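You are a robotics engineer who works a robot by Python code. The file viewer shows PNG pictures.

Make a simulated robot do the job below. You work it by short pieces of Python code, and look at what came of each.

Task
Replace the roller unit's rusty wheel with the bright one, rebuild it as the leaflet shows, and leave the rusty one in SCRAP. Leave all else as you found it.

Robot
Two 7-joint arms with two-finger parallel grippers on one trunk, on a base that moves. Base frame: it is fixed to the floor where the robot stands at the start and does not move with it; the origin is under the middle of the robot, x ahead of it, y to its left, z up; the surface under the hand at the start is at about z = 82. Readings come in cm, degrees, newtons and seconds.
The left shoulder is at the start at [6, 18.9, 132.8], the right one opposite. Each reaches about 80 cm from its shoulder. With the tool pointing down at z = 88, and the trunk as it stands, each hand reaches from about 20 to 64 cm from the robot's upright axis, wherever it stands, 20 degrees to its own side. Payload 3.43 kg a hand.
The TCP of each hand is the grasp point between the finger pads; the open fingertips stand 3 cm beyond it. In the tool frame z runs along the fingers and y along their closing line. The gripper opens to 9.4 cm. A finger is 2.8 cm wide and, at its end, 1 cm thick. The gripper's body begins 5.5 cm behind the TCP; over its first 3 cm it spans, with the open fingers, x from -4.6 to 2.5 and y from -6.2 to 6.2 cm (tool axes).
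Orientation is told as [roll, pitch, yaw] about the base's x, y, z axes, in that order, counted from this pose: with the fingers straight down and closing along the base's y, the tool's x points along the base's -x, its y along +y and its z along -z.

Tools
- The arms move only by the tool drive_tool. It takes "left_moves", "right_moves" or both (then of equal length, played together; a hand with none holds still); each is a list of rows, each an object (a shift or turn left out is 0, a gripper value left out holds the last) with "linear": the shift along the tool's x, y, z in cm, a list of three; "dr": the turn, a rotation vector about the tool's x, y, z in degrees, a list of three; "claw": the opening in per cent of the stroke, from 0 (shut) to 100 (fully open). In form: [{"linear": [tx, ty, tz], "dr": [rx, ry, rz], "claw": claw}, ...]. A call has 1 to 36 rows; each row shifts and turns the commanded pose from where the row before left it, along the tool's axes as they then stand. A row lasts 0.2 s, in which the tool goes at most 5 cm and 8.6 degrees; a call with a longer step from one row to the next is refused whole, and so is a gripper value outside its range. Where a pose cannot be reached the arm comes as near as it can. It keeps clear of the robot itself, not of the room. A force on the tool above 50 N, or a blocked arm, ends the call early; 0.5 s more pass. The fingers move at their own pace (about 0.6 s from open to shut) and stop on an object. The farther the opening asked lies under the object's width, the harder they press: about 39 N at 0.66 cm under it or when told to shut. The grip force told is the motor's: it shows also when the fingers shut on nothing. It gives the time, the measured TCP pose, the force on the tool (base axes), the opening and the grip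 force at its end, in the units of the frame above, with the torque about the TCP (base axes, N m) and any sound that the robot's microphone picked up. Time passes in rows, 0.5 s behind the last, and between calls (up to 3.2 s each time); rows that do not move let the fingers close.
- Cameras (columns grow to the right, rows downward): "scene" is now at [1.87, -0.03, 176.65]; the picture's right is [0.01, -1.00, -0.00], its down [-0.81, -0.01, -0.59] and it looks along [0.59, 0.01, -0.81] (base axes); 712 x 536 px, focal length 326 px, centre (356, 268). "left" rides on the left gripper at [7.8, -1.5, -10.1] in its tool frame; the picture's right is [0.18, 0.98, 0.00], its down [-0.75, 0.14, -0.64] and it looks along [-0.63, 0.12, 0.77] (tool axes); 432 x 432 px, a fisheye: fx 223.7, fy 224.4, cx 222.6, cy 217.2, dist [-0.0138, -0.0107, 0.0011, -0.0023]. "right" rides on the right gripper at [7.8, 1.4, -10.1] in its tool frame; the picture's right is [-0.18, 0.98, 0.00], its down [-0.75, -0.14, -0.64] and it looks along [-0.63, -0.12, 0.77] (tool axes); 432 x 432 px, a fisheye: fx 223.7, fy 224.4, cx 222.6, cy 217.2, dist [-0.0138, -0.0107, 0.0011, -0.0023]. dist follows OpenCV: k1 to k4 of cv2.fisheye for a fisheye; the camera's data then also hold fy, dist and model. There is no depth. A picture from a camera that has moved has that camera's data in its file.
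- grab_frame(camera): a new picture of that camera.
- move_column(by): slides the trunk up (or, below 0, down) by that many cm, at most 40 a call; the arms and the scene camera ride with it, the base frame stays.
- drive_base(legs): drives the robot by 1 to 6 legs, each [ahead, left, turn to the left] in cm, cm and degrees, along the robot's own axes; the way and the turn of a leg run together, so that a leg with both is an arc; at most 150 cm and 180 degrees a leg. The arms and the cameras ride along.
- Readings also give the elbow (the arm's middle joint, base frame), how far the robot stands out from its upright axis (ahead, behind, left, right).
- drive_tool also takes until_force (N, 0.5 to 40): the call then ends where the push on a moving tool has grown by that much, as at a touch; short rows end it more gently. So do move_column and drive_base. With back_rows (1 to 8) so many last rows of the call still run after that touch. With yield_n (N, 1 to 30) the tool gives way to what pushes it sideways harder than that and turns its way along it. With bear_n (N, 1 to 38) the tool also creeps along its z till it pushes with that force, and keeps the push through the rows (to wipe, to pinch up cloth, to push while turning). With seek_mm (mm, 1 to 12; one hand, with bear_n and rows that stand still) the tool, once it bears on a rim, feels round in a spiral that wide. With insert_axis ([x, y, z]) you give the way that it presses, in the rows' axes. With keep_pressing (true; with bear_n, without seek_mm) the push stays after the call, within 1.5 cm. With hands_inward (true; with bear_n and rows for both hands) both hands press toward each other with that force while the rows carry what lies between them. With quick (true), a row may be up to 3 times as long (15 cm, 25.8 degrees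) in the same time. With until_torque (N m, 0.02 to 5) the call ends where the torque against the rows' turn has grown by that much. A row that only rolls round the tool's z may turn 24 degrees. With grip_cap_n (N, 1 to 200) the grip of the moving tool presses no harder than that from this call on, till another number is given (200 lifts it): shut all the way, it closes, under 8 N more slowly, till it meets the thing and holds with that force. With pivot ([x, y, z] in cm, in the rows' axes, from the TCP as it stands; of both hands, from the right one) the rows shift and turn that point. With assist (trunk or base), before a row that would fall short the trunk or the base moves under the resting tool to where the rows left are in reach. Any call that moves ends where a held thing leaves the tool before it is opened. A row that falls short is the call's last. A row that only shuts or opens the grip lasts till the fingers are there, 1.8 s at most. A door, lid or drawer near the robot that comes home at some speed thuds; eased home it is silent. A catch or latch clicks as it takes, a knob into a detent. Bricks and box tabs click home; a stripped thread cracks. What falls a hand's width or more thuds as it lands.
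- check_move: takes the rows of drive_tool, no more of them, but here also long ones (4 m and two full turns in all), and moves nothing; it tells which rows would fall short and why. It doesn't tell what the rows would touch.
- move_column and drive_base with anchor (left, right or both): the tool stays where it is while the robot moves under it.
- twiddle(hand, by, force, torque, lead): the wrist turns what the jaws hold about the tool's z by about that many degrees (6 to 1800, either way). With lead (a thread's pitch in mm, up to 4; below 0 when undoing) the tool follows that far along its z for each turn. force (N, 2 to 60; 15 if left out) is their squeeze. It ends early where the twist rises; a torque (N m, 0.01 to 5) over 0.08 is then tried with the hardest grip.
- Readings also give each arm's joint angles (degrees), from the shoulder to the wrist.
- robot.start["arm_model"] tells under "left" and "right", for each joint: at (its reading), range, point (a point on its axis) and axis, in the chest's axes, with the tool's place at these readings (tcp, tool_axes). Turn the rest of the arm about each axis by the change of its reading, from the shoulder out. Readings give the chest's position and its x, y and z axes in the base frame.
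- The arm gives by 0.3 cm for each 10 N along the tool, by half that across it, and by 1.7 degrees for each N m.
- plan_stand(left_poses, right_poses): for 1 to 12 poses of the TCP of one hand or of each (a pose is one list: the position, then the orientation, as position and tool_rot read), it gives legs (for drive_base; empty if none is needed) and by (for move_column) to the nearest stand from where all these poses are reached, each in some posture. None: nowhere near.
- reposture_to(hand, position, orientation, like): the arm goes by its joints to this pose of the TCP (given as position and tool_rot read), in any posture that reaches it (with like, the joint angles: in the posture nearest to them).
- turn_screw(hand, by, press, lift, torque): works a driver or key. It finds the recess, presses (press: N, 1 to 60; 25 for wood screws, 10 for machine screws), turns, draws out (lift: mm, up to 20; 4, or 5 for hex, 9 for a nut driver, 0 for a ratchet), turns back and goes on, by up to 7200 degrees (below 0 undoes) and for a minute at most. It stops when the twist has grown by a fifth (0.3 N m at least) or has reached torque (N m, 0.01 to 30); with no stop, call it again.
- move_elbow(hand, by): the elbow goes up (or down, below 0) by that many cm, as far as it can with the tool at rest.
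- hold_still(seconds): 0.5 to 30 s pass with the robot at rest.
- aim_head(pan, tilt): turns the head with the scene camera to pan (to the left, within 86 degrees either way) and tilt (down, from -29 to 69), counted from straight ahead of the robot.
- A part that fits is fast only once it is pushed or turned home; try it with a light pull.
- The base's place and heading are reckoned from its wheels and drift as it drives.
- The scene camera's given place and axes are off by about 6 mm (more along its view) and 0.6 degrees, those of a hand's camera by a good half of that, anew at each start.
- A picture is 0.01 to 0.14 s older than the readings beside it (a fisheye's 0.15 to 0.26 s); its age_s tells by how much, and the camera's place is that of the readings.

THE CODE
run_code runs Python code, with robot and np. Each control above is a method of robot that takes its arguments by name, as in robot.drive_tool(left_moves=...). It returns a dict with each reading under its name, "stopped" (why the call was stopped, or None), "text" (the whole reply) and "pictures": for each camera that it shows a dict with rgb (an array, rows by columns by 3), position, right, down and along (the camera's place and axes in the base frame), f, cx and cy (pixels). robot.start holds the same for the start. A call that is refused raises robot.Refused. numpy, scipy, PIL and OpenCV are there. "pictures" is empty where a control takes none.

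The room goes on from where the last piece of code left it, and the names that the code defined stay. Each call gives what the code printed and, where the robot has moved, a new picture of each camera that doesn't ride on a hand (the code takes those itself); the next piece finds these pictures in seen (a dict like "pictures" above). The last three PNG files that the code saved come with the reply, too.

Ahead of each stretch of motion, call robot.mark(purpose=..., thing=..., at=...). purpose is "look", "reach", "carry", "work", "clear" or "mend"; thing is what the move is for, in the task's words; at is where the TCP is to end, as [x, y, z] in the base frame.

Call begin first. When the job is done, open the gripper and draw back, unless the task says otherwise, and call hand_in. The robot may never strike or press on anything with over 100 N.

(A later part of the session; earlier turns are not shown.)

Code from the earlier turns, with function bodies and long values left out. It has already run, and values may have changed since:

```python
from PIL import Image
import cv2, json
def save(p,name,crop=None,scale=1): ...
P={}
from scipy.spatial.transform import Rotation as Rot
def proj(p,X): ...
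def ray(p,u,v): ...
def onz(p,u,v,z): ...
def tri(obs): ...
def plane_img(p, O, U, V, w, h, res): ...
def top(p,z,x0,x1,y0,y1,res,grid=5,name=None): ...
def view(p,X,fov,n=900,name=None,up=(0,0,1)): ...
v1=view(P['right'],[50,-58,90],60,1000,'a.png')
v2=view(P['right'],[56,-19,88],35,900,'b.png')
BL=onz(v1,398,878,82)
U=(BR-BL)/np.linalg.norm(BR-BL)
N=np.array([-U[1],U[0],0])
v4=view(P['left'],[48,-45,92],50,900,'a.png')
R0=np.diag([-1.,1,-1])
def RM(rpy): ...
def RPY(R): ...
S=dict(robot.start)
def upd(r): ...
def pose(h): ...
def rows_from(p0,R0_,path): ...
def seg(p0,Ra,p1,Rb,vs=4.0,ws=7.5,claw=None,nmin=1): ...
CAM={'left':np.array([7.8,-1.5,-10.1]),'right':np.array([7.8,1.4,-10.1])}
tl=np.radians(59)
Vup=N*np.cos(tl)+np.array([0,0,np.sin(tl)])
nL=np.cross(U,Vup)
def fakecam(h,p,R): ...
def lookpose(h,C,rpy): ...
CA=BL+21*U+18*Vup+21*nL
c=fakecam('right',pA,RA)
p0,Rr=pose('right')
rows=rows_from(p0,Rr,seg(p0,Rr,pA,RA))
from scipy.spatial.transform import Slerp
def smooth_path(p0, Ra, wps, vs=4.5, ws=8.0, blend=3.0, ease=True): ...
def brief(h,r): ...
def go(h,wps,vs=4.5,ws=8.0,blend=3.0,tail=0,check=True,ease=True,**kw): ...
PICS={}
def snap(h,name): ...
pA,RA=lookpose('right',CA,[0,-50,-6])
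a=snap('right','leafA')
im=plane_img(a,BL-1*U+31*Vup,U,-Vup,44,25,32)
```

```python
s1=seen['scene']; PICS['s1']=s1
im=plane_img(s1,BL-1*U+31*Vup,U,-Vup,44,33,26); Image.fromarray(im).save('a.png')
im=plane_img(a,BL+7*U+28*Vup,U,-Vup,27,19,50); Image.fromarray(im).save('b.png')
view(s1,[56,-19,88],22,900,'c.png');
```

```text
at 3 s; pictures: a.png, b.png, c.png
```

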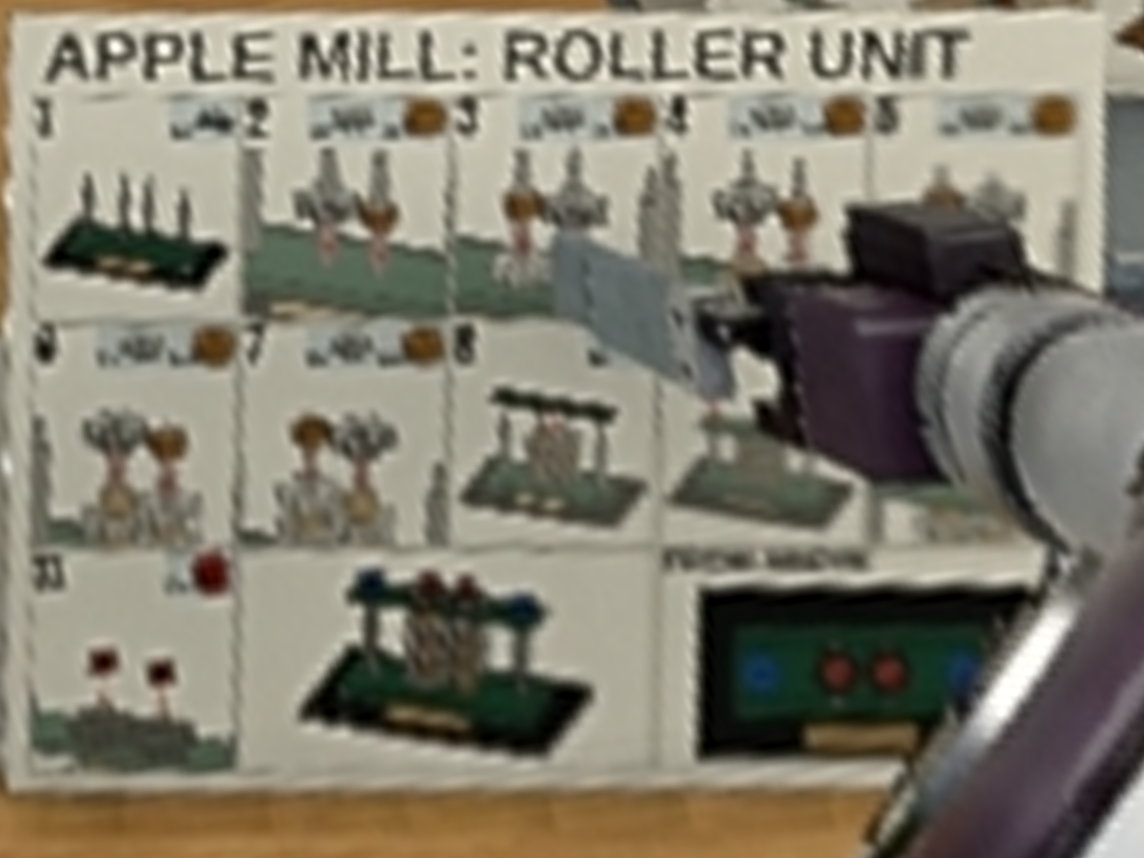

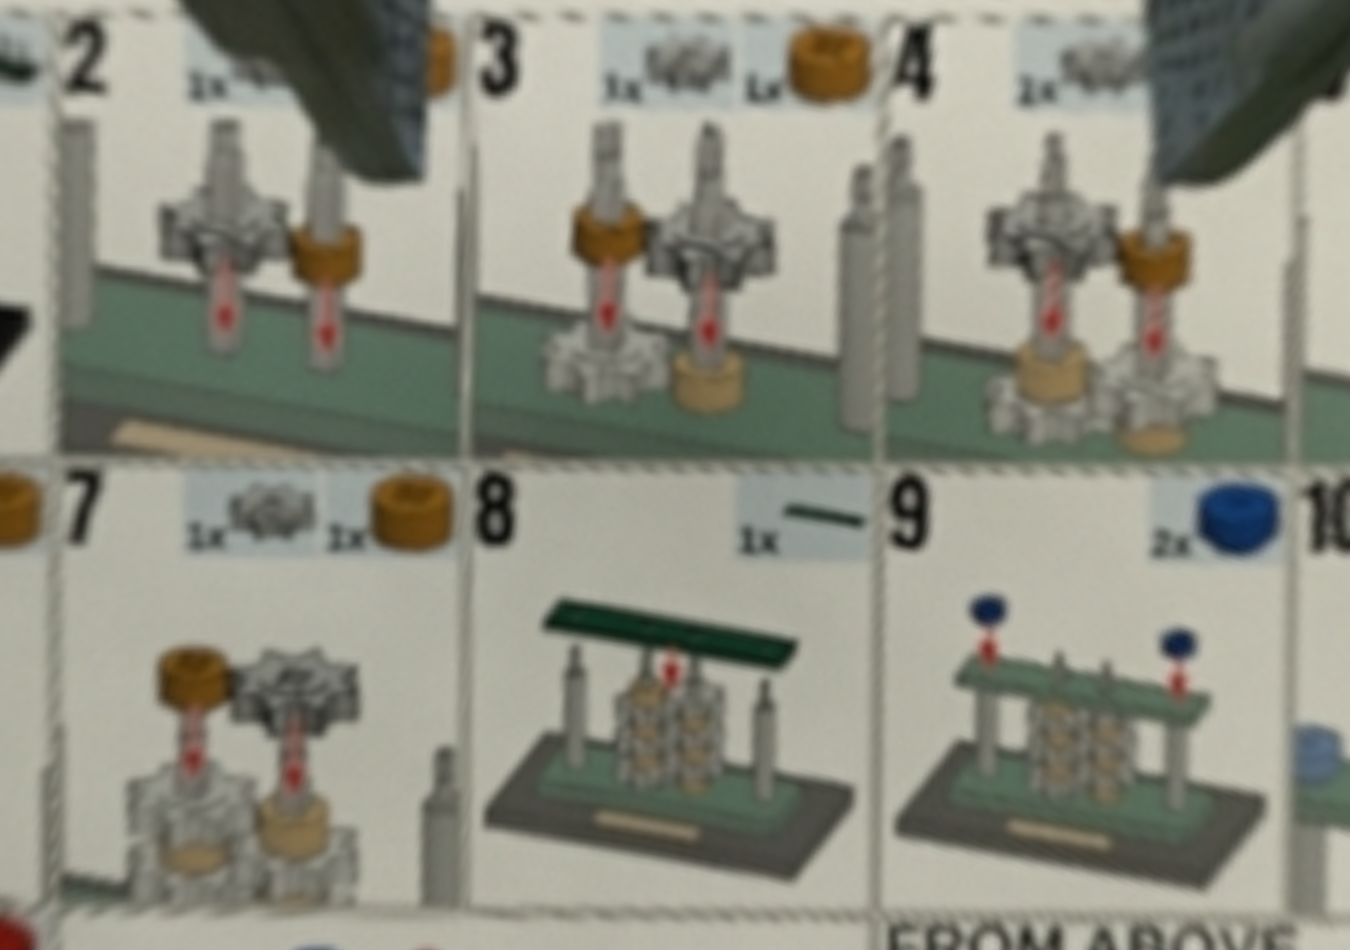

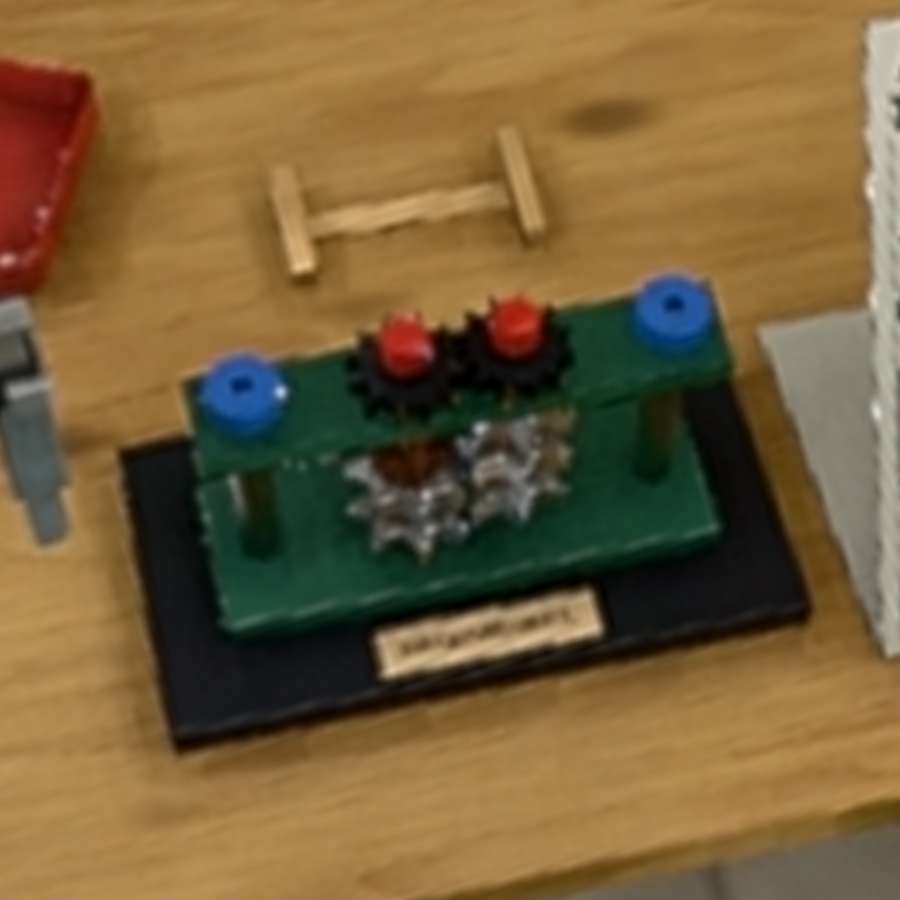

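```python
v5=view(s1,[56,-19,88],22,900)
print('capL',tri([(v5,405,335),(v2,386,270),(v4,68,678)]))
print('capR',tri([(v5,516,316),(v2,533,294),(v4,141,603)]))
print('nutR',tri([(v5,673,304),(v2,751,370),(v4,231,526)]))
X,_=tri([(v5,673,304),(v2,751,370),(v4,231,526)]); print('nutL',onz(v5,242,385,X[2]))
print('base FR top',tri([(v5,808,606),(v2,806,822),(v4,422,690)]))
print('green FR top',tri([(v5,718,527),(v2,742,678),(v4,337,688)]))
print('rest',tri([(v5,534,228),(v2,716,287)]),tri([(v5,302,268),(v2,462,237)]))
print(robot.plan_stand(left_poses=[[87,28,85.5,0,0,-6],[83,1,88,0,0,-6],[56,-15,95,0,0,-96],[56,-15,105,0,0,-96]],right_poses=[[74,-22,87,0,0,-96],[55,-28,99,0,0,-96],[56,-15,108,0,0,-96],[55,10,85.5,0,0,-96]]))
```

```text
capL (array([ 55.41, -16.98,  98.75]), [array([ 3.7, -1.1]), array([-1.8, -4.4]), array([1. , 4.1])])
capR (array([ 54.98, -21.67,  98.62]), [array([ 2.5, -2.5]), array([-2.5, -0.7]), array([0.8, 2.2])])
nutR (array([ 54.3 , -28.68,  97.2 ]), [array([ 4.5, -2.1]), array([-2.9, -8.3]), array([3.4, 5. ])])
nutL [56.27 -9.93 97.2 ]
base FR top (array([ 45.95, -33.43,  82.02]), [array([ 4.9, -0.8]), array([ -1.8, -12.9]), array([5.1, 5. ])])
green FR top (array([ 50.36, -30.63,  83.9 ]), [array([ 6.7, -2.2]), array([-4. , -9.3]), array([3.6, 5.2])])
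rest (array([ 73.54, -29.9 ,  78.91]), [array([ 0.5, -1.5]), array([-1.1,  1.4])]) (array([ 74.26, -17.15,  79.95]), [array([ 0.2, -1.2]), array([-0.7,  1.1])])
{'stopped': None, 'text': 'legs: [[30.0, 0.0, 0.0], [0.0, 0.0, -15.0]]\nby: -20.0', 'legs': [[30.0, 0.0, 0.0], [0.0, 0.0, -15.0]], 'by': -20.0, 'pictures': {}}
at 3 s; pictures: scene
```

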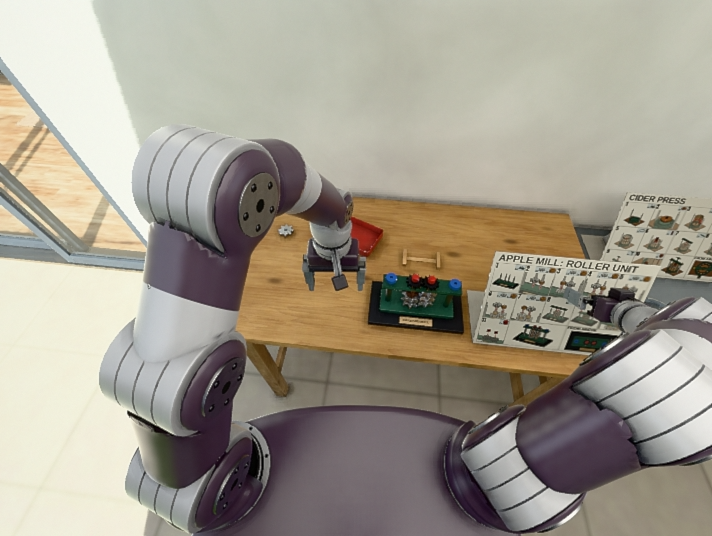

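```python
from scipy.optimize import least_squares
AM=robot.start['arm_model']
def fk(h,q):
    m=AM[h]; R=np.eye(3); t=np.zeros(3); pts=[]
    for i in range(7):
        ax=np.array(m['axis'][i]); ax=ax/np.linalg.norm(ax); pt=np.array(m['point'][i])
        pts.append(R@pt+t)
        Ri=Rot.from_rotvec(ax*np.radians(q[i]-m['at'][i])).as_matrix()
        t=R@(pt-Ri@pt)+t; R=R@Ri
    return R@np.array(m['tcp'])+t, R@np.array(m['tool_axes']).T, pts
def ik(h,p,R,base=(0,0,0),cz=132.81,q0=None):
    Rb=Rot.from_euler('z',base[2],degrees=True).as_matrix(); o=np.array([base[0],base[1],cz])+Rb@np.array([0.28,0.23,0])
    pc=Rb.T@(np.asarray(p,float)-o); Rc=Rb.T@R
    rg=np.array(AM[h]['range']); q0=np.array(AM[h]['at'] if q0 is None else q0,float); q0=np.clip(q0,rg[:,0]+.5,rg[:,1]-.5)
    def f(q):
        a,b,_=fk(h,q); return np.r_[a-pc,20*Rot.from_matrix(b.T@Rc).as_rotvec(),1e-3*(q-q0)]
    s=least_squares(f,q0,bounds=(rg[:,0],rg[:,1])); return s.x,np.linalg.norm(s.fun[:6])
print(fk('right',S['right_joint angles'])[0]+S['chest position'],S['right_position'],S['right_joint angles'],S['chest position'])
for h in('right',):
    pts=np.array(AM[h]['point']); print(np.linalg.norm(np.diff(pts,axis=0),axis=1))
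print(onz(s1,383,231,85),onz(s1,369,255,85),onz(s1,354,217,85))
for base,cz in [((24,0,-6),132.8),((24,0,-6),122.8),((25,-2,-6),117.8),((25,-2,-12),117.8)]:
    print(base,cz)
    for h,p,y in [('left',[87,28,84.9],-6),('left',[84,1,88],-6),('left',[55.6,-16.8,95],-96),('left',[55.6,-16.8,106],-96),('right',[74,-22,87],-96),('right',[54.3,-28.7,99],-96),('right',[55,-21.5,108],-96),('right',[55,10,85.5],-96)]:
        q,e=ik(h,p,RM([0,0,y]),base,cz); print('  ',h,p,q.round(),round(e,2))
```

```text
[ 43.12 -58.46 107.97] [43.3, -58.43, 107.64] [60.4, 33.9, 65.3, 42.5, 85.7, 38.9, -126.5] [0.11, -0.24, 132.8]
[10.   15.88 16.25  9.32 18.4   7.  ]
[85.51 -9.52 85.  ] [73.93 -4.06 85.  ] [92.79  1.53 85.  ]
(24, 0, -6) 132.8
   left [87, 28, 84.9] [ 16. 117. -12.  20.  -0.  52. -16.] 2.03
   left [84, 1, 88] [-13. 112. -12.  25.  -0.  55.  13.] 0.43
   left [55.6, -16.8, 95] [-50.  64.  12.  85.   0.  18. -40.] 0.0
   left [55.6, -16.8, 106] [-50.  48.  10.  95.   0.  27. -40.] 0.0
   right [74, -22, 87] [-2. 83.  9. 63.  0. 25. 92.] 0.0
   right [54.3, -28.7, 99] [ 14.  37.  36. 109.   0.  -3.  76.] 0.0
   right [55, -21.5, 108] [ -1.  21.  31. 121.   0.   7.  91.] 0.0
   right [55, 10, 85.5] [-53.  77.  17.  75.   0.  11. 143.] 0.0
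(24, 0, -6) 122.8
   left [87, 28, 84.9] [ 16.  95.  -7.  38.  -0.  54. -16.] 0.0
   left [84, 1, 88] [-13.  85.  -4.  50.  -0.  49.  13.] 0.0
   left [55.6, -16.8, 95] [-50.  49.  11.  94.   0.  26. -40.] 0.0
   left [55.6, -16.8, 106] [-50.  36.   6.  99.   0.  39. -40.] 0.0
   right [74, -22, 87] [-2. 64. 12. 76.  0. 27. 92.] 0.0
   right [54.3, -28.7, 99] [ 14.  20.  29. 121.   0.  10.  76.] 0.0
   right [55, -21.5, 108] [ -1.   6.  21. 127.   0.  26.  91.] 0.0
   right [55, 10, 85.5] [-53.  58.  20.  88.   0.  14. 143.] 0.0
(25, -2, -6) 117.8
   left [87, 28, 84.9] [ 18.  82.  -4.  51.  -0.  51. -18.] 0.0
   left [84, 1, 88] [-11.  72.  -1.  63.  -0.  46.  11.] 0.0
   left [55.6, -16.8, 95] [-50.  39.  11. 102.   0.  28. -40.] 0.0
   left [55.6, -16.8, 106] [-50.  28.   4. 104.   0.  44. -40.] 0.0
   right [74, -22, 87] [-5. 55. 14. 83.  0. 28. 95.] 0.0
   right [54.3, -28.7, 99] [ 11.  10.  26. 127.   0.  17.  79.] 0.0
   right [55, -21.5, 108] [ -5.  -1.  15. 129.   0.  36.  95.] 0.0
   right [55, 10, 85.5] [-56.  50.  19.  91.   0.  19. 146.] 0.0
(25, -2, -12) 117.8
   left [87, 28, 84.9] [ 26.  77.  -2.  59.  -0.  46. -19.] 0.0
   left [84, 1, 88] [-4. 67.  2. 70. -0. 41. 11.] 0.0
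   left [55.6, -16.8, 95] [-45.  37.  12. 106.   0.  25. -39.] 0.0
   left [55.6, -16.8, 106] [-45.  25.   5. 108.   0.  42. -39.] 0.0
   right [74, -22, 87] [-11.  58.  11.  79.   0.  32.  95.] 0.0
   right [54.3, -28.7, 99] [  3.  13.  24. 124.   0.  19.  81.] 0.0
   right [55, -21.5, 108] [-12.   2.  15. 125.   0.  37.  96.] 0.0
   right [55, 10, 85.5] [-60.  53.  17.  88.   0.  22. 144.] 0.0
at 3 s; pictures: none, as the robot has not moved
```

```python
def go2(wl,wr,vs=4.5,ws=8.0,blend=3.0,check=True,**kw):
    pl,Rl=pose('left'); pr,Rr=pose('right')
    A=smooth_path(pl,Rl,wl,vs,ws,blend); B=smooth_path(pr,Rr,wr,vs,ws,blend)
    ra=rows_from(pl,Rl,A); rb=rows_from(pr,Rr,B); n=max(len(ra),len(rb))
    ra+=[{'linear':[0,0,0]}]*(n-len(ra)); rb+=[{'linear':[0,0,0]}]*(n-len(rb))
    if check:
        t=robot.check_move(left_moves=ra,right_moves=rb)['text']
        if 'every row is in reach' not in t: print('CHECK:',t); raise RuntimeError('not in reach')
    r=upd(robot.drive_tool(left_moves=ra,right_moves=rb,**kw)); brief('left',r); brief('right',r); return r
pB,RB=lookpose('right',np.array([28.5,-52.,103.5]),[0,-36,-6])
c=fakecam('right',pB,RB)
for v in (9.5,0.5): print(v,[proj(c,BL+u*U+v*Vup).round() for u in (0,10,21,32,42)])
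print(pB,((pB+3*RB[:,2])-BL)@nL)
robot.mark(purpose='look',thing='leaflet',at=list(map(float,pB)))
r=go2([([45,29,117],RM([0,0,0]))],[(pB,RB)])
b=snap('right','leafB')
im=plane_img(b,BL-1*U+13*Vup,U,-Vup,44,14,34); Image.fromarray(im).save('b.png')
l=snap('left','l1'); save(l,'a.png',None,2)
PICS['s2']=robot.grab_frame(camera='scene')['pictures']['scene']
save(PICS['s2'],'c.png',(230,180,640,400),3)
```

```text
9.5 [array([386., 110.]), array([306., 110.]), array([191., 125.]), array([ 95., 152.]), array([ 42., 175.])]
0.5 [array([366.,  39.]), array([286.,  30.]), array([178.,  44.]), array([87., 79.]), array([ 35., 112.])]
[ 40.53 -54.67  99.91] 5.739520713085026
left t 5.8 pos [44.8, 29.2, 117.01] rot [0.1, 0.1, 0.0] F [-0.3, 0.0, 0.5] T [0.02, -0.05, -0.04] gap 9.42 gf 0.0 stop None
   > left joints allow a turn about the tool's z of: [150.0, -180.0]
   > right joints allow a turn about the tool's z of: [320.0, -80.0]
right t 5.8 pos [40.48, -54.69, 100.06] rot [0.0, -35.7, -6.1] F [1.0, 0.7, 0.6] T [0.01, 0.03, 0.01] gap 9.41 gf 0.0 stop None
   > left joints allow a turn about the tool's z of: [150.0, -180.0]
   > right joints allow a turn about the tool's z of: [320.0, -80.0]
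at 6 s; pictures: scene, b.png, a.png, c.png
```

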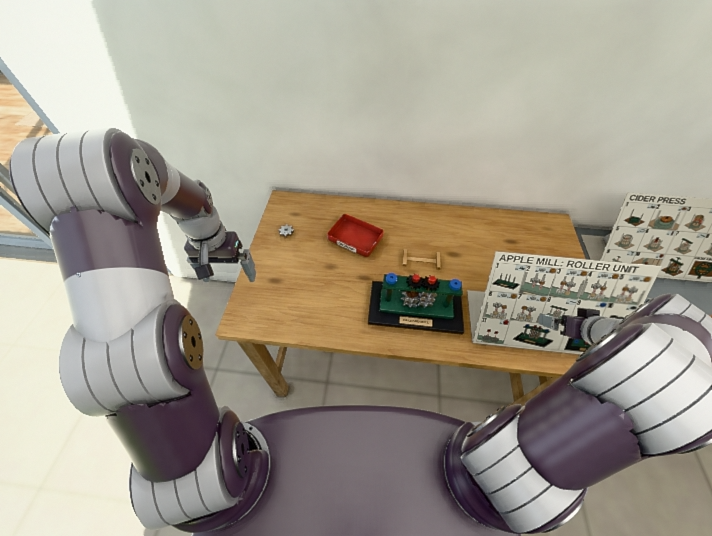

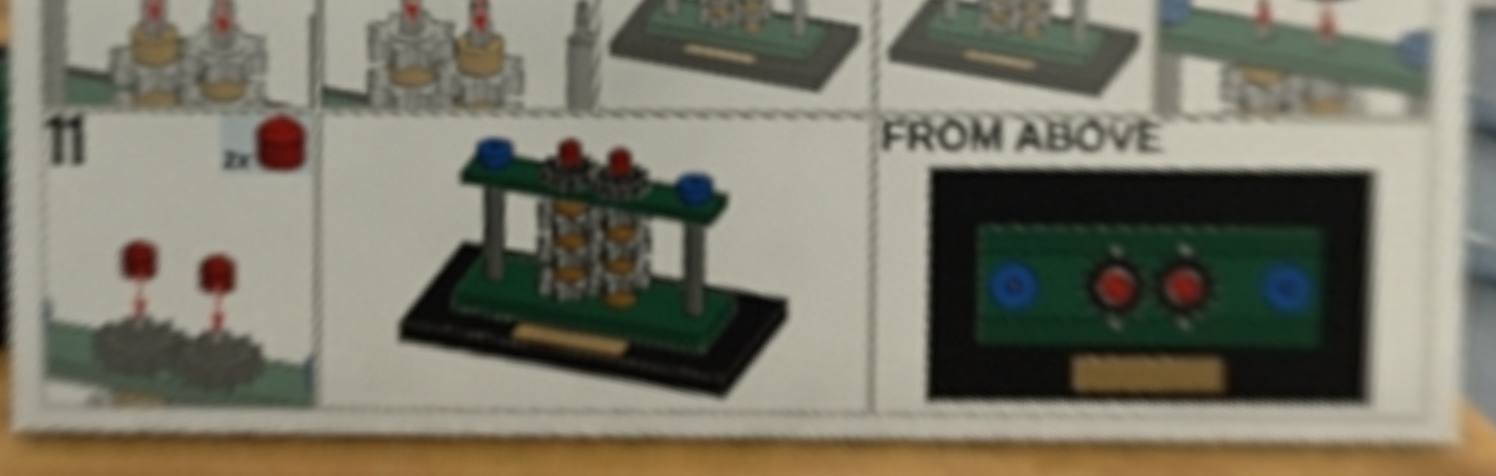

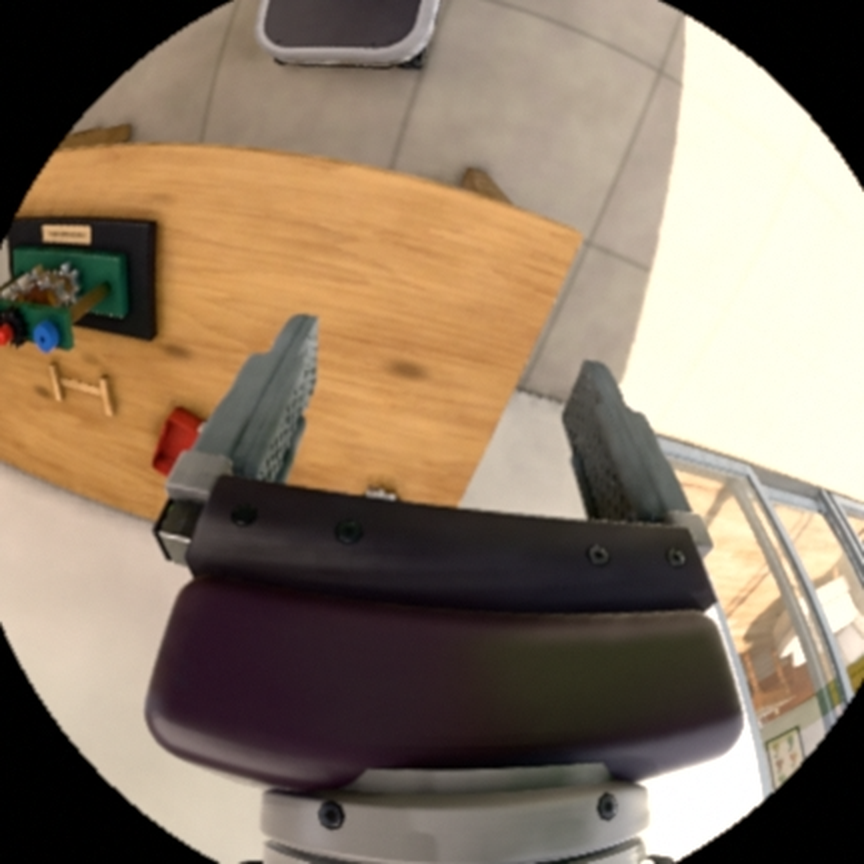

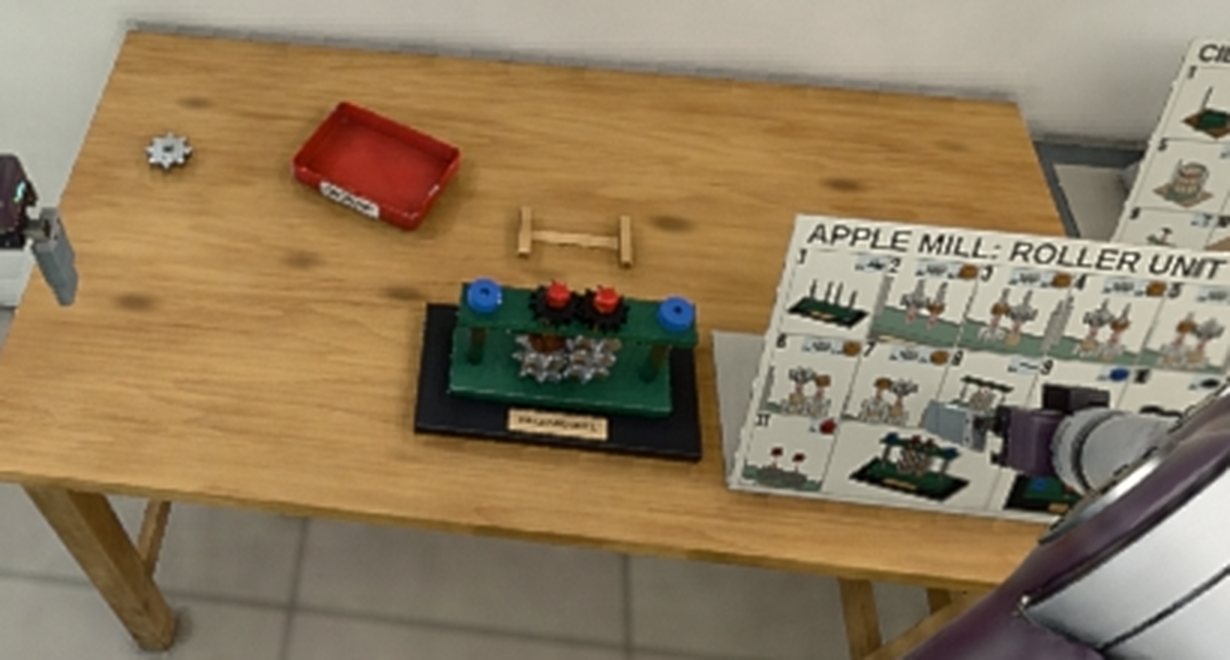

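```python
pC,RC=lookpose('right',np.array([34.,-16.5,93.5]),[0,-68,-6])
c=fakecam('right',pC,RC); print(pC,pC+3*RC[:,2])
for X in ([55.4,-17,99],[54.3,-28.7,97],[56.3,-9.9,97],[53,-17,85],[55,-19,92]): print(X,proj(c,X).round())
robot.mark(purpose='look',thing='roller unit',at=list(map(float,pC)))
r=go('right',[([41.5,-36,100],RM([0,-52,-6])),(pC,RC)],blend=8)
cc=snap('right','front'); save(cc,'a.png',None,2)
UU=np.array([-np.sin(np.radians(6)),-np.cos(np.radians(6)),0]); NN=np.array([np.cos(np.radians(6)),-np.sin(np.radians(6)),0])
C0=np.array([55.2,-19.3,0])
im=plane_img(cc,C0-14*UU+[0,0,102],UU,[0,0,-1],28,21,50).copy()
for z in range(82,102): 
    cv2.line(im,(0,(102-z)*50),(25,(102-z)*50),(255,0,0),1); cv2.putText(im,str(z),(28,(102-z)*50+4),0,0.5,(255,0,0),1)
Image.fromarray(im).save('b.png')
```

```text
[ 46.07 -19.18  96.95] [ 48.84 -19.47  95.82]
[55.4, -17, 99] [262. 199.]
[54.3, -28.7, 97] [146. 198.]
[56.3, -9.9, 97] [327. 170.]
[53, -17, 85] [235.  52.]
[55, -19, 92] [230. 131.]
CHECK: right hand would fall short: row 6, 7, 8, 9, 10 (row 6: joint 3, 7 at its end (1 is at the shoulder); short by 4.1 cm and 4.0 degrees; another posture of the arm reaches the last pose; with assist the robot looks for a place from which the rows are in reach)
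Traceback (most recent call last):
  File "code12", line 6, in <module>
    r=go('right',[([41.5,-36,100],RM([0,-52,-6])),(pC,RC)],blend=8)
  File "code7", line 41, in go
    if 'every row is in reach' not in t: print('CHECK:',t); raise RuntimeError('not in reach')
                                                            ^^^^^^^^^^^^^^^^^^^^^^^^^^^^^^^^^^
RuntimeError: not in reach
at 6 s; pictures: scene
```

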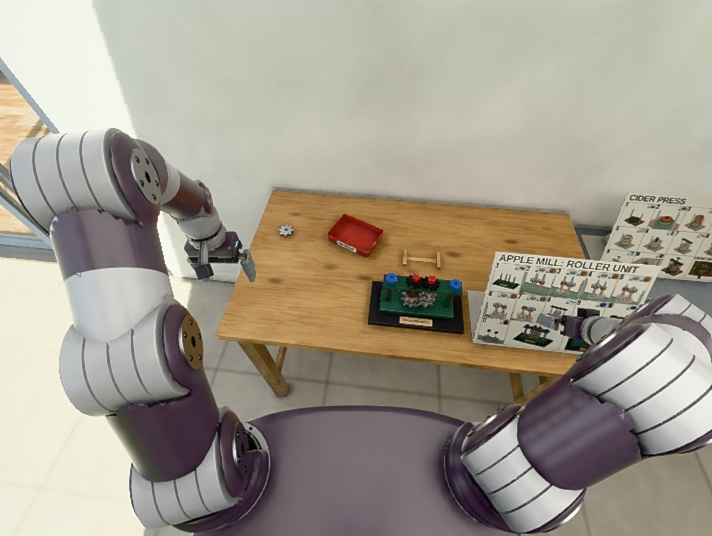

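```python
print(S['right_joint angles'])
def chk(h,wps,**k):
    p0,Ra=pose(h); rows=rows_from(p0,Ra,smooth_path(p0,Ra,wps,**k)); return len(rows),robot.check_move(**{h+'_moves':rows})['text']
for cam,rpy in [([35,-30,94],[0,-62,35]),([35,-27,94],[0,-58,28]),([34.5,-24,94],[0,-55,22]),([36,-33,94.5],[0,-62,45]),([35,-28,93],[0,-55,33])]:
    p,R=lookpose('right',np.array(cam,float),rpy); c=fakecam('right',p,R)
    print(cam,rpy,p,[ (p+3*R[:,2]+s*5.7*R[:,1]).round(1) for s in(1,-1)])
    print('  ',[proj(c,X).round() for X in ([55.4,-17,99],[55,-21.7,99],[54.3,-28.7,97],[56.3,-9.9,97],[53,-17,85])])
    print('  ',ik('right',p,R,q0=S['right_joint angles'])[0].round(),chk('right',[(p,R)]))
```

```text
[57.0, 37.6, 65.6, 46.3, 78.4, 27.5, -122.0]
[35, -30, 94] [0, -62, 35] [ 46.11 -23.93  96.15] [array([ 45. , -17.7,  94.7]), array([ 51.5, -27.1,  94.7])]
   [array([237., 216.]), array([200., 227.]), array([127., 227.]), array([275., 187.]), array([227.,  84.])]
   [  31.   40.   95.   29.  104.   55. -162.] (9, 'right hand would fall short: row 9 (row 9: joint 3, 6 at its end (1 is at the shoulder); short by 1.8 cm and 3.0 degrees; another posture of the arm reaches the last pose; with assist the robot looks for a place from which the rows are in reach)')
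[35, -27, 94] [0, -58, 28] [ 46.87 -22.27  95.26] [array([ 46.4, -16. ,  93.7]), array([ 51.8, -26.1,  93.7])]
   [array([242., 234.]), array([200., 245.]), array([122., 242.]), array([287., 203.]), array([230.,  93.])]
   [  25.   39.   95.   35.  120.   51. -168.] (9, 'every row is in reach')
[34.5, -24, 94] [0, -55, 22] [ 46.84 -20.52  94.6 ] [array([ 47. , -14.3,  92.9]), array([ 51.3, -24.9,  92.9])]
   [array([238., 247.]), array([192., 258.]), array([115., 252.]), array([289., 216.]), array([223., 103.])]
   [  18.   36.   95.   40.  135.   49. -172.] (9, 'every row is in reach')
[36, -33, 94.5] [0, -62, 45] [ 45.89 -25.09  96.65] [array([ 43.7, -19.2,  95.2]), array([ 51.8, -27.3,  95.2])]
   [array([225., 211.]), array([193., 223.]), array([124., 222.]), array([257., 185.]), array([218.,  85.])]
   [  33.   41.   91.   27.   90.   55. -156.] (9, 'right hand would fall short: row 8, 9 (row 8: joint 6 at its end (1 is at the shoulder); short by 3.4 cm and 7.0 degrees; another posture of the arm reaches the last pose; with assist the robot looks for a place from which the rows are in reach)')
[35, -28, 93] [0, -55, 33] [ 46.45 -22.23  93.6 ] [array([ 45.4, -16.1,  91.9]), array([ 51.6, -25.7,  91.9])]
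   [array([234., 255.]), array([194., 267.]), array([118., 265.]), array([277., 224.]), array([224., 117.])]
   [  26.   43.   92.   31.  112.   49. -165.] (9, 'every row is in reach')
at 6 s; pictures: scene
```

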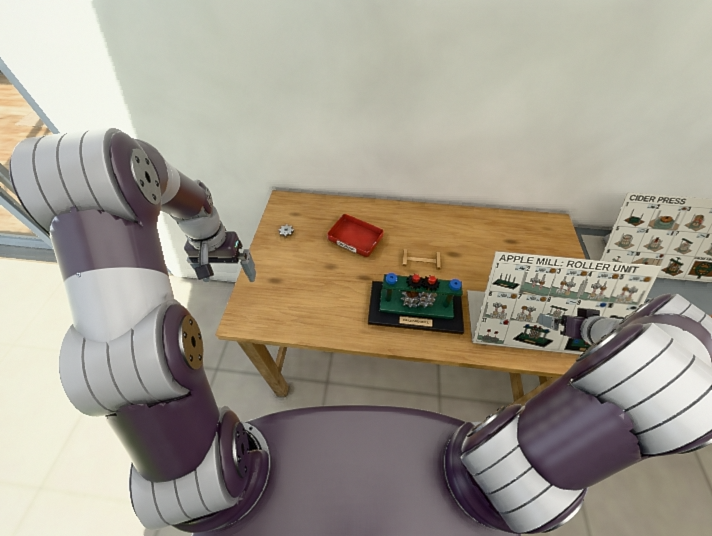

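```python
for cam,rpy in [([33.5,-25,97],[0,-52,20]),([33.5,-23,97],[0,-50,16]),([33.5,-26,96],[0,-54,24]),([34,-22,98],[0,-48,14])]:
    p,R=lookpose('right',np.array(cam,float),rpy); c=fakecam('right',p,R)
    print(cam,rpy,p,[ (p+3*R[:,2]+s*5.7*R[:,1]).round(1) for s in(1,-1)])
    print('  ',[proj(c,X).round() for X in ([55.4,-17,99],[55,-21.7,99],[54.3,-28.7,97],[56.3,-9.9,97],[53,-17,85])])
    print('  ',ik('right',p,R,q0=S['right_joint angles'])[0].round(),chk('right',[(p,R)]))
p,R=lookpose('right',np.array([34,-17.5,95.]),[0,-60,0]); print(p)
for pw in(-5,-15,-22):
    print(pw,chk('right',[([41,-23,99],RM([0,pw,0])),(p,R)],blend=4))
```

```text
[33.5, -25, 97] [0, -52, 20] [ 45.97 -21.95  96.93] [array([ 46.2, -15.8,  95.1]), array([ 50.1, -26.5,  95.1])]
   [array([248., 227.]), array([205., 234.]), array([130., 225.]), array([298., 200.]), array([234.,  92.])]
   [  20.   27.   95.   50.  135.   46. -172.] (9, 'every row is in reach')
[33.5, -23, 97] [0, -50, 16] [ 46.14 -20.83  96.48] [array([ 46.8, -14.7,  94.6]), array([ 49.9, -25.7,  94.6])]
   [array([247., 235.]), array([201., 243.]), array([126., 233.]), array([300., 208.]), array([231.,  98.])]
   [  15.   26.   95.   51.  143.   43. -172.] (9, 'right hand would fall short: row 9 (row 9: joint 3, 7 at its end (1 is at the shoulder); short by 1.2 cm and 1.0 degrees; another posture of the arm reaches the last pose; with assist the robot looks for a place from which the rows are in reach)')
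[33.5, -26, 96] [0, -54, 24] [ 45.72 -22.09  96.37] [array([ 45.6, -15.9,  94.6]), array([ 50.3, -26.3,  94.6])]
   [array([242., 229.]), array([200., 238.]), array([125., 230.]), array([289., 202.]), array([229.,  95.])]
   [  23.   30.   95.   46.  128.   48. -171.] (9, 'every row is in reach')
[34, -22, 98] [0, -48, 14] [ 46.69 -20.28  97.04] [array([ 47.5, -14.2,  95. ]), array([ 50.2, -25.3,  95. ])]
   [array([246., 234.]), array([198., 241.]), array([122., 229.]), array([302., 206.]), array([229.,  94.])]
   [  12.   23.   95.   52.  148.   39. -172.] (9, 'every row is in reach')
[ 46.65 -18.9   96.7 ]
-5 (15, 'right hand would fall short: row 10, 11, 12, 13, 14, 15 (row 10: joint 3 at its end (1 is at the shoulder); short by 0.4 cm and 4.0 degrees; another posture of the arm reaches the last pose; with assist the robot looks for a place from which the rows are in reach)')
-15 (14, 'right hand would fall short: row 9, 11, 12, 13, 14 (row 9: joint 3 at its end (1 is at the shoulder); short by 0.5 cm and 3.0 degrees; another posture of the arm reaches the last pose; with assist the robot looks for a place from which the rows are in reach)')
-22 (13, 'right hand would fall short: row 9, 10, 11, 12, 13 (row 9: joint 3, 5, 7 at its end (1 is at the shoulder); short by 0.8 cm and 4.0 degrees; another posture of the arm reaches the last pose; with assist the robot looks for a place from which the rows are in reach)')
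at 6 s; pictures: scene
```

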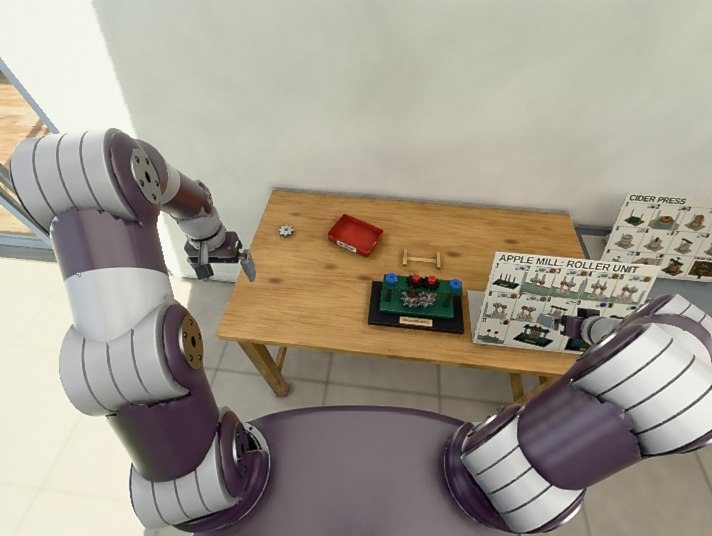

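```python
for cam,rpy in [([32,-29,98.5],[0,-49,24]),([32.5,-30,97],[0,-51,26]),([32,-31,97],[0,-52,28])]:
    p,R=lookpose('right',np.array(cam,float),rpy); c=fakecam('right',p,R)
    print(cam,rpy,p,[ (p+3*R[:,2]+s*5.7*R[:,1]).round(1) for s in(1,-1)])
    print('  ',[proj(c,X).round() for X in ([55.4,-17,99],[55,-21.7,99],[54.3,-28.7,97],[56.3,-9.9,97],[53,-17,85])])
    print('  ',ik('right',p,R,q0=S['right_joint angles'])[0].round(),chk('right',[(p,R)]))
    p0,Ra=pose('right'); m=[]
    for q,Q,_ in smooth_path(p0,Ra,[(p,R)]):
        for s in (1,-1):
            for X in (q+3*Q[:,2]+s*5.7*Q[:,1]-1.4*Q[:,0],q-5.5*Q[:,2]+s*6.2*Q[:,1]-4.6*Q[:,0]):
                if (X-BL)@U>-2: m.append((X-BL)@nL)
    print('   min to leaflet',min(m))
```

```text
[32, -29, 98.5] [0, -49, 24] [ 44.21 -25.1   97.76] [array([ 44. , -19. ,  95.8]), array([ 48.6, -29.4,  95.8])]
   [array([260., 222.]), array([223., 227.]), array([155., 217.]), array([300., 200.]), array([249., 103.])]
   [  28.   23.   95.   51.  119.   43. -167.] (8, 'every row is in reach')
   min to leaflet 2.415143276519042
[32.5, -30, 97] [0, -51, 26] [ 44.58 -25.67  96.71] [array([ 44.2, -19.5,  94.8]), array([ 49.2, -29.8,  94.8])]
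   [array([262., 226.]), array([227., 233.]), array([159., 224.]), array([301., 203.]), array([252., 106.])]
   [  30.   28.   95.   45.  114.   45. -166.] (8, 'every row is in reach')
   min to leaflet 1.6216861363157682
[32, -31, 97] [0, -52, 28] [ 43.92 -26.25  96.93] [array([ 43.3, -20.1,  95.1]), array([ 48.7, -30.2,  95.1])]
   [array([259., 222.]), array([225., 229.]), array([160., 221.]), array([296., 200.]), array([250., 106.])]
   [  33.   28.   95.   44.  109.   47. -165.] (8, 'every row is in reach')
   min to leaflet 2.027904973694449
at 6 s; pictures: scene
```

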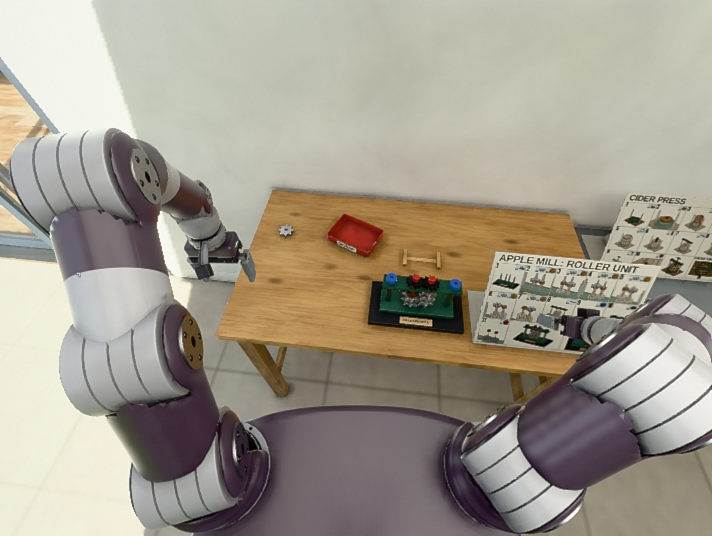

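```python
pC,RC=lookpose('right',np.array([32,-29,98.5]),[0,-49,24])
robot.mark(purpose='look',thing='roller unit',at=list(map(float,pC)))
r=go('right',[([41,-35,100],RM([0,-44,14])),(pC,RC)],blend=6)
cc=snap('right','front'); save(cc,'a.png',None,2)
UU=np.array([-np.sin(np.radians(6)),-np.cos(np.radians(6)),0]); NN=np.array([np.cos(np.radians(6)),-np.sin(np.radians(6)),0])
C0=np.array([55.2,-19.3,0])
def elev(p,name,C0,z0=81,z1=102,hw=14,res=50,UU=UU):
    im=plane_img(p,C0-hw*UU+[0,0,z1],UU,[0,0,-1],2*hw,z1-z0,res).copy()
    for z in range(int(z0)+1,int(z1)): 
        rr=int((z1-z)*res); cv2.line(im,(0,rr),(25,rr),(255,0,0),1); cv2.putText(im,str(z),(28,rr+4),0,0.5,(255,0,0),1)
    for u in range(-int(hw)+1,int(hw)):
        cc_=int((u+hw)*res); cv2.line(im,(cc_,0),(cc_,15),(255,0,0),1); cv2.putText(im,str(u),(cc_-6,30),0,0.45,(255,0,0),1)
    Image.fromarray(im).save(name)
elev(cc,'b.png',C0)
```

```text
right t 8.4 pos [44.3, -25.13, 97.72] rot [-0.2, -49.0, 23.8] F [0.6, 0.1, 0.1] T [0.01, 0.03, 0.0] gap 9.41 gf 0.1 stop None
   > right joints allow a turn about the tool's z of: [360.0, 0.0]
at 8 s; pictures: scene, a.png, b.png
```

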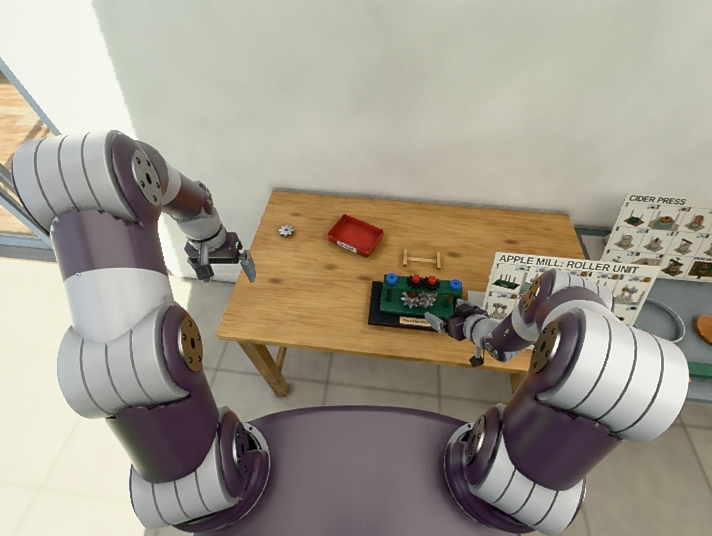

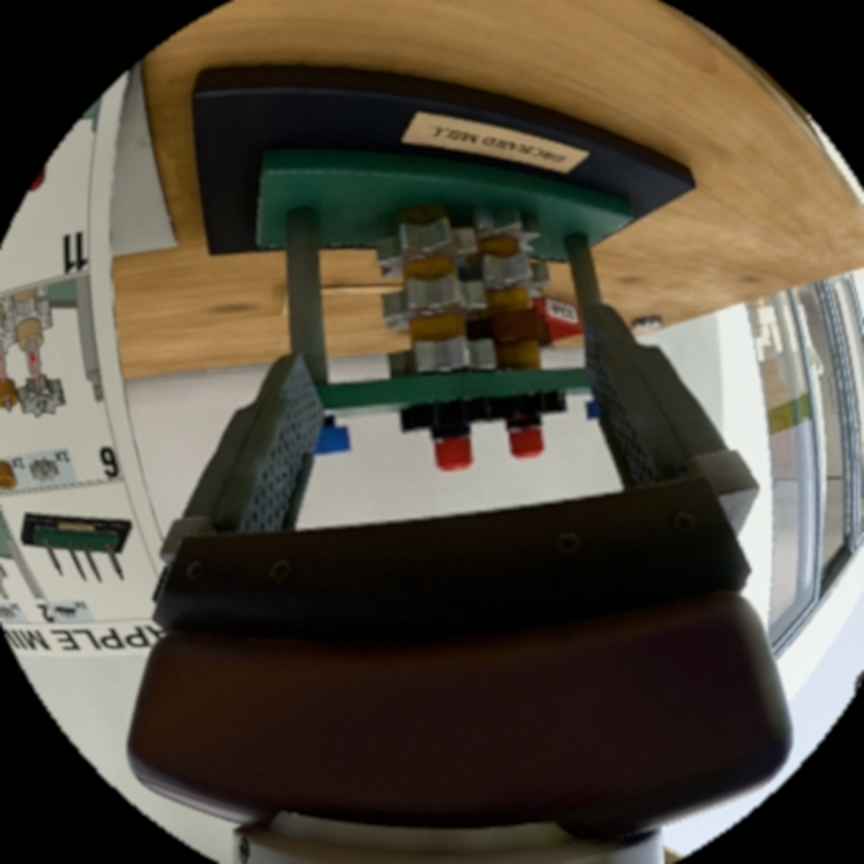

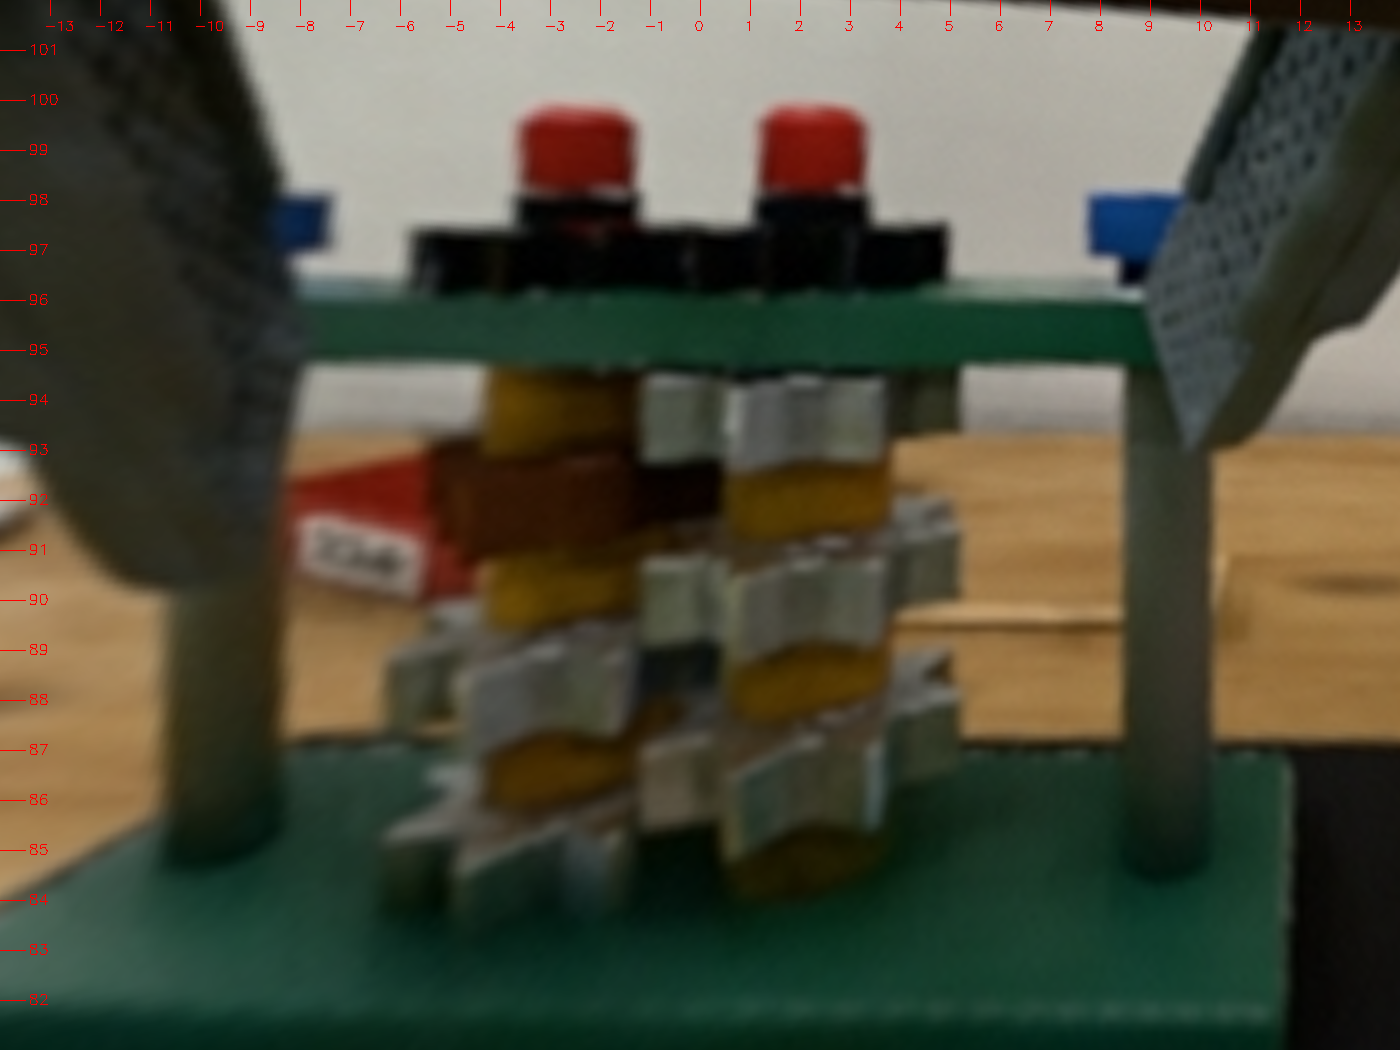

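```python
s2=PICS['s2']
print('legs',onz(s2,283,395,0),onz(P['right'],145,99,0),onz(P['right'],328,91,0),onz(P['left'],275,100,0),onz(P['left'],96,65,0))
print('base front',tri([(P['left'],258,47),(PICS['l1'],210,33)]),tri([(P['left'],185,38),(PICS['l1'],138,31)]))
print(S['stands out'],S['robot x, y, heading'],S['right_joint angles'])
print(chk('right',[([40,-24,108],RM([0,-25,-10]),60),([33,-18.5,117],RM([0,0,-90]),60)],blend=6))
print(chk('right',[([38,-23,112],RM([0,-8,-30]),60),([33,-18.5,117],RM([0,0,-90]),60)],blend=6))
print(chk('right',[([33,-18.5,117],RM([0,0,-90]),60)],blend=6))
print(ik('right',[33,-18.5,117],RM([0,0,-90]))[0])
```

```text
legs [47.53 38.58  0.  ] [ 35.97 -71.6    0.  ] [48.27 38.36  0.  ] [48.81 36.42  0.  ] [ 38.18 -72.41   0.  ]
base front (array([21.36, 18.79,  7.71]), [array([-0.2,  0.5]), array([ 0.2, -0.6])]) (array([ 22.67, -17.67,   9.91]), [array([ 0. , -0.1]), array([-0. ,  0.1])])
[49.9, 23.0, 35.5, 36.9] [-0.13, -0.26, 0.1] [27.5, 25.8, 87.5, 59.4, 123.4, 44.8, -172.1]
(17, 'right hand would fall short: row 6, 7, 15, 16, 17 (row 6: joint 2, 5 at its end (1 is at the shoulder); short by 0.4 cm and 2.0 degrees; another posture of the arm reaches the last pose; with assist the robot looks for a place from which the rows are in reach)')
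(17, 'right hand would fall short: row 13, 14, 15, 17 (row 13: joint 4, 5 at its end (1 is at the shoulder); short by 1.1 cm and 8.0 degrees; another posture of the arm reaches the last pose; with assist the robot looks for a place from which the rows are in reach)')
(17, 'right hand would fall short: row 8, 9, 11, 17 (row 8: joint 2, 3, 5 at its end (1 is at the shoulder); short by 0.8 cm and 4.0 degrees; another posture of the arm reaches the last pose; with assist the robot looks for a place from which the rows are in reach)')
[ -0.17   7.38  21.71 127.08   0.08  23.92  90.08]
at 8 s; pictures: scene
```

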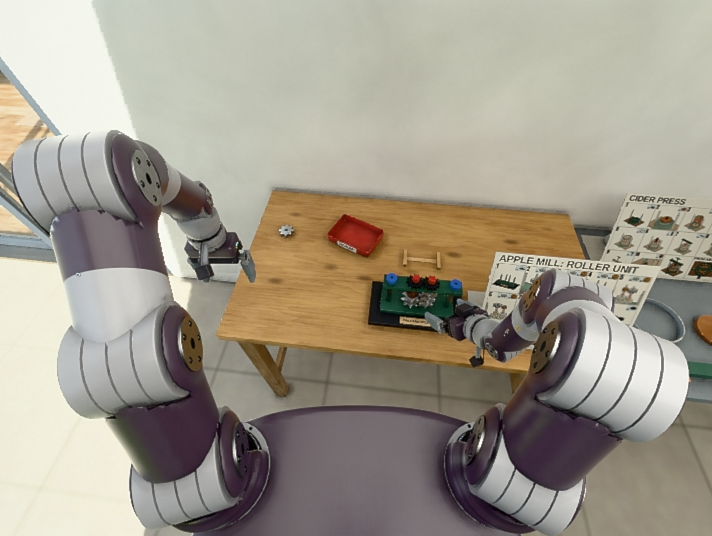

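```python
def fkw(h,q):
    p,R,_=fk(h,q); A=np.array(S['chest axes']).T
    return A@p+np.array(S['chest position']),A@R
q0=np.array(S['right_joint angles']); pT,RT=np.array([33,-18.5,117.]),RM([0,0,-90])
q1,_=ik('right',pT,RT)
wps=[]
for s in np.linspace(0,1,7)[1:]:
    p,R=fkw('right',q0+(q1-q0)*s); print(round(s,2),p,RPY(R),[(p+3*R[:,2]+k*5*R[:,1]).round(1) for k in(1,-1)],(p+R@CAM['right']).round(1)); wps.append((p,R,60))
wps[-1]=(pT,RT,60)
print(chk('right',wps,blend=2))
```

```text
0.17 [ 43.55 -20.35 100.84] [ 30.82 -33.73  -3.15] [array([ 43.9, -14.5, 100.8]), array([ 46.3, -23.3,  96.6])] [ 31.7 -23.7 104.3]
0.33 [ 41.18 -17.32 103.88] [ 36.9   -9.54 -14.71] [array([ 42.6, -11.7, 104.5]), array([ 41.5, -19.7,  98.6])] [ 31.1 -19.8 111.4]
0.5 [ 38.23 -16.19 106.98] [ 28.24  10.13 -27.67] [array([ 40.9, -11. , 106.7]), array([ 36.1, -18.4, 102.1])] [ 31.3 -16.5 117.8]
0.67 [ 35.62 -16.55 110.19] [ 11.65  17.06 -47.93] [array([ 39.3, -12.4, 108.3]), array([ 31.7, -18.6, 106.4])] [ 32.1 -13.7 122.2]
0.83 [ 33.85 -17.69 113.51] [ -0.43  10.45 -69.75] [array([ 38.3, -15.4, 110.5]), array([ 29. , -18.9, 110.6])] [ 33.2 -11.7 124.9]
1.0 [ 33.   -18.78 116.93] [ -0.09   0.01 -89.99] [array([ 38. , -18.8, 113.9]), array([ 28. , -18.8, 113.9])] [ 34.4 -11.  127. ]
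(20, 'every row is in reach')
at 8 s; pictures: scene
```

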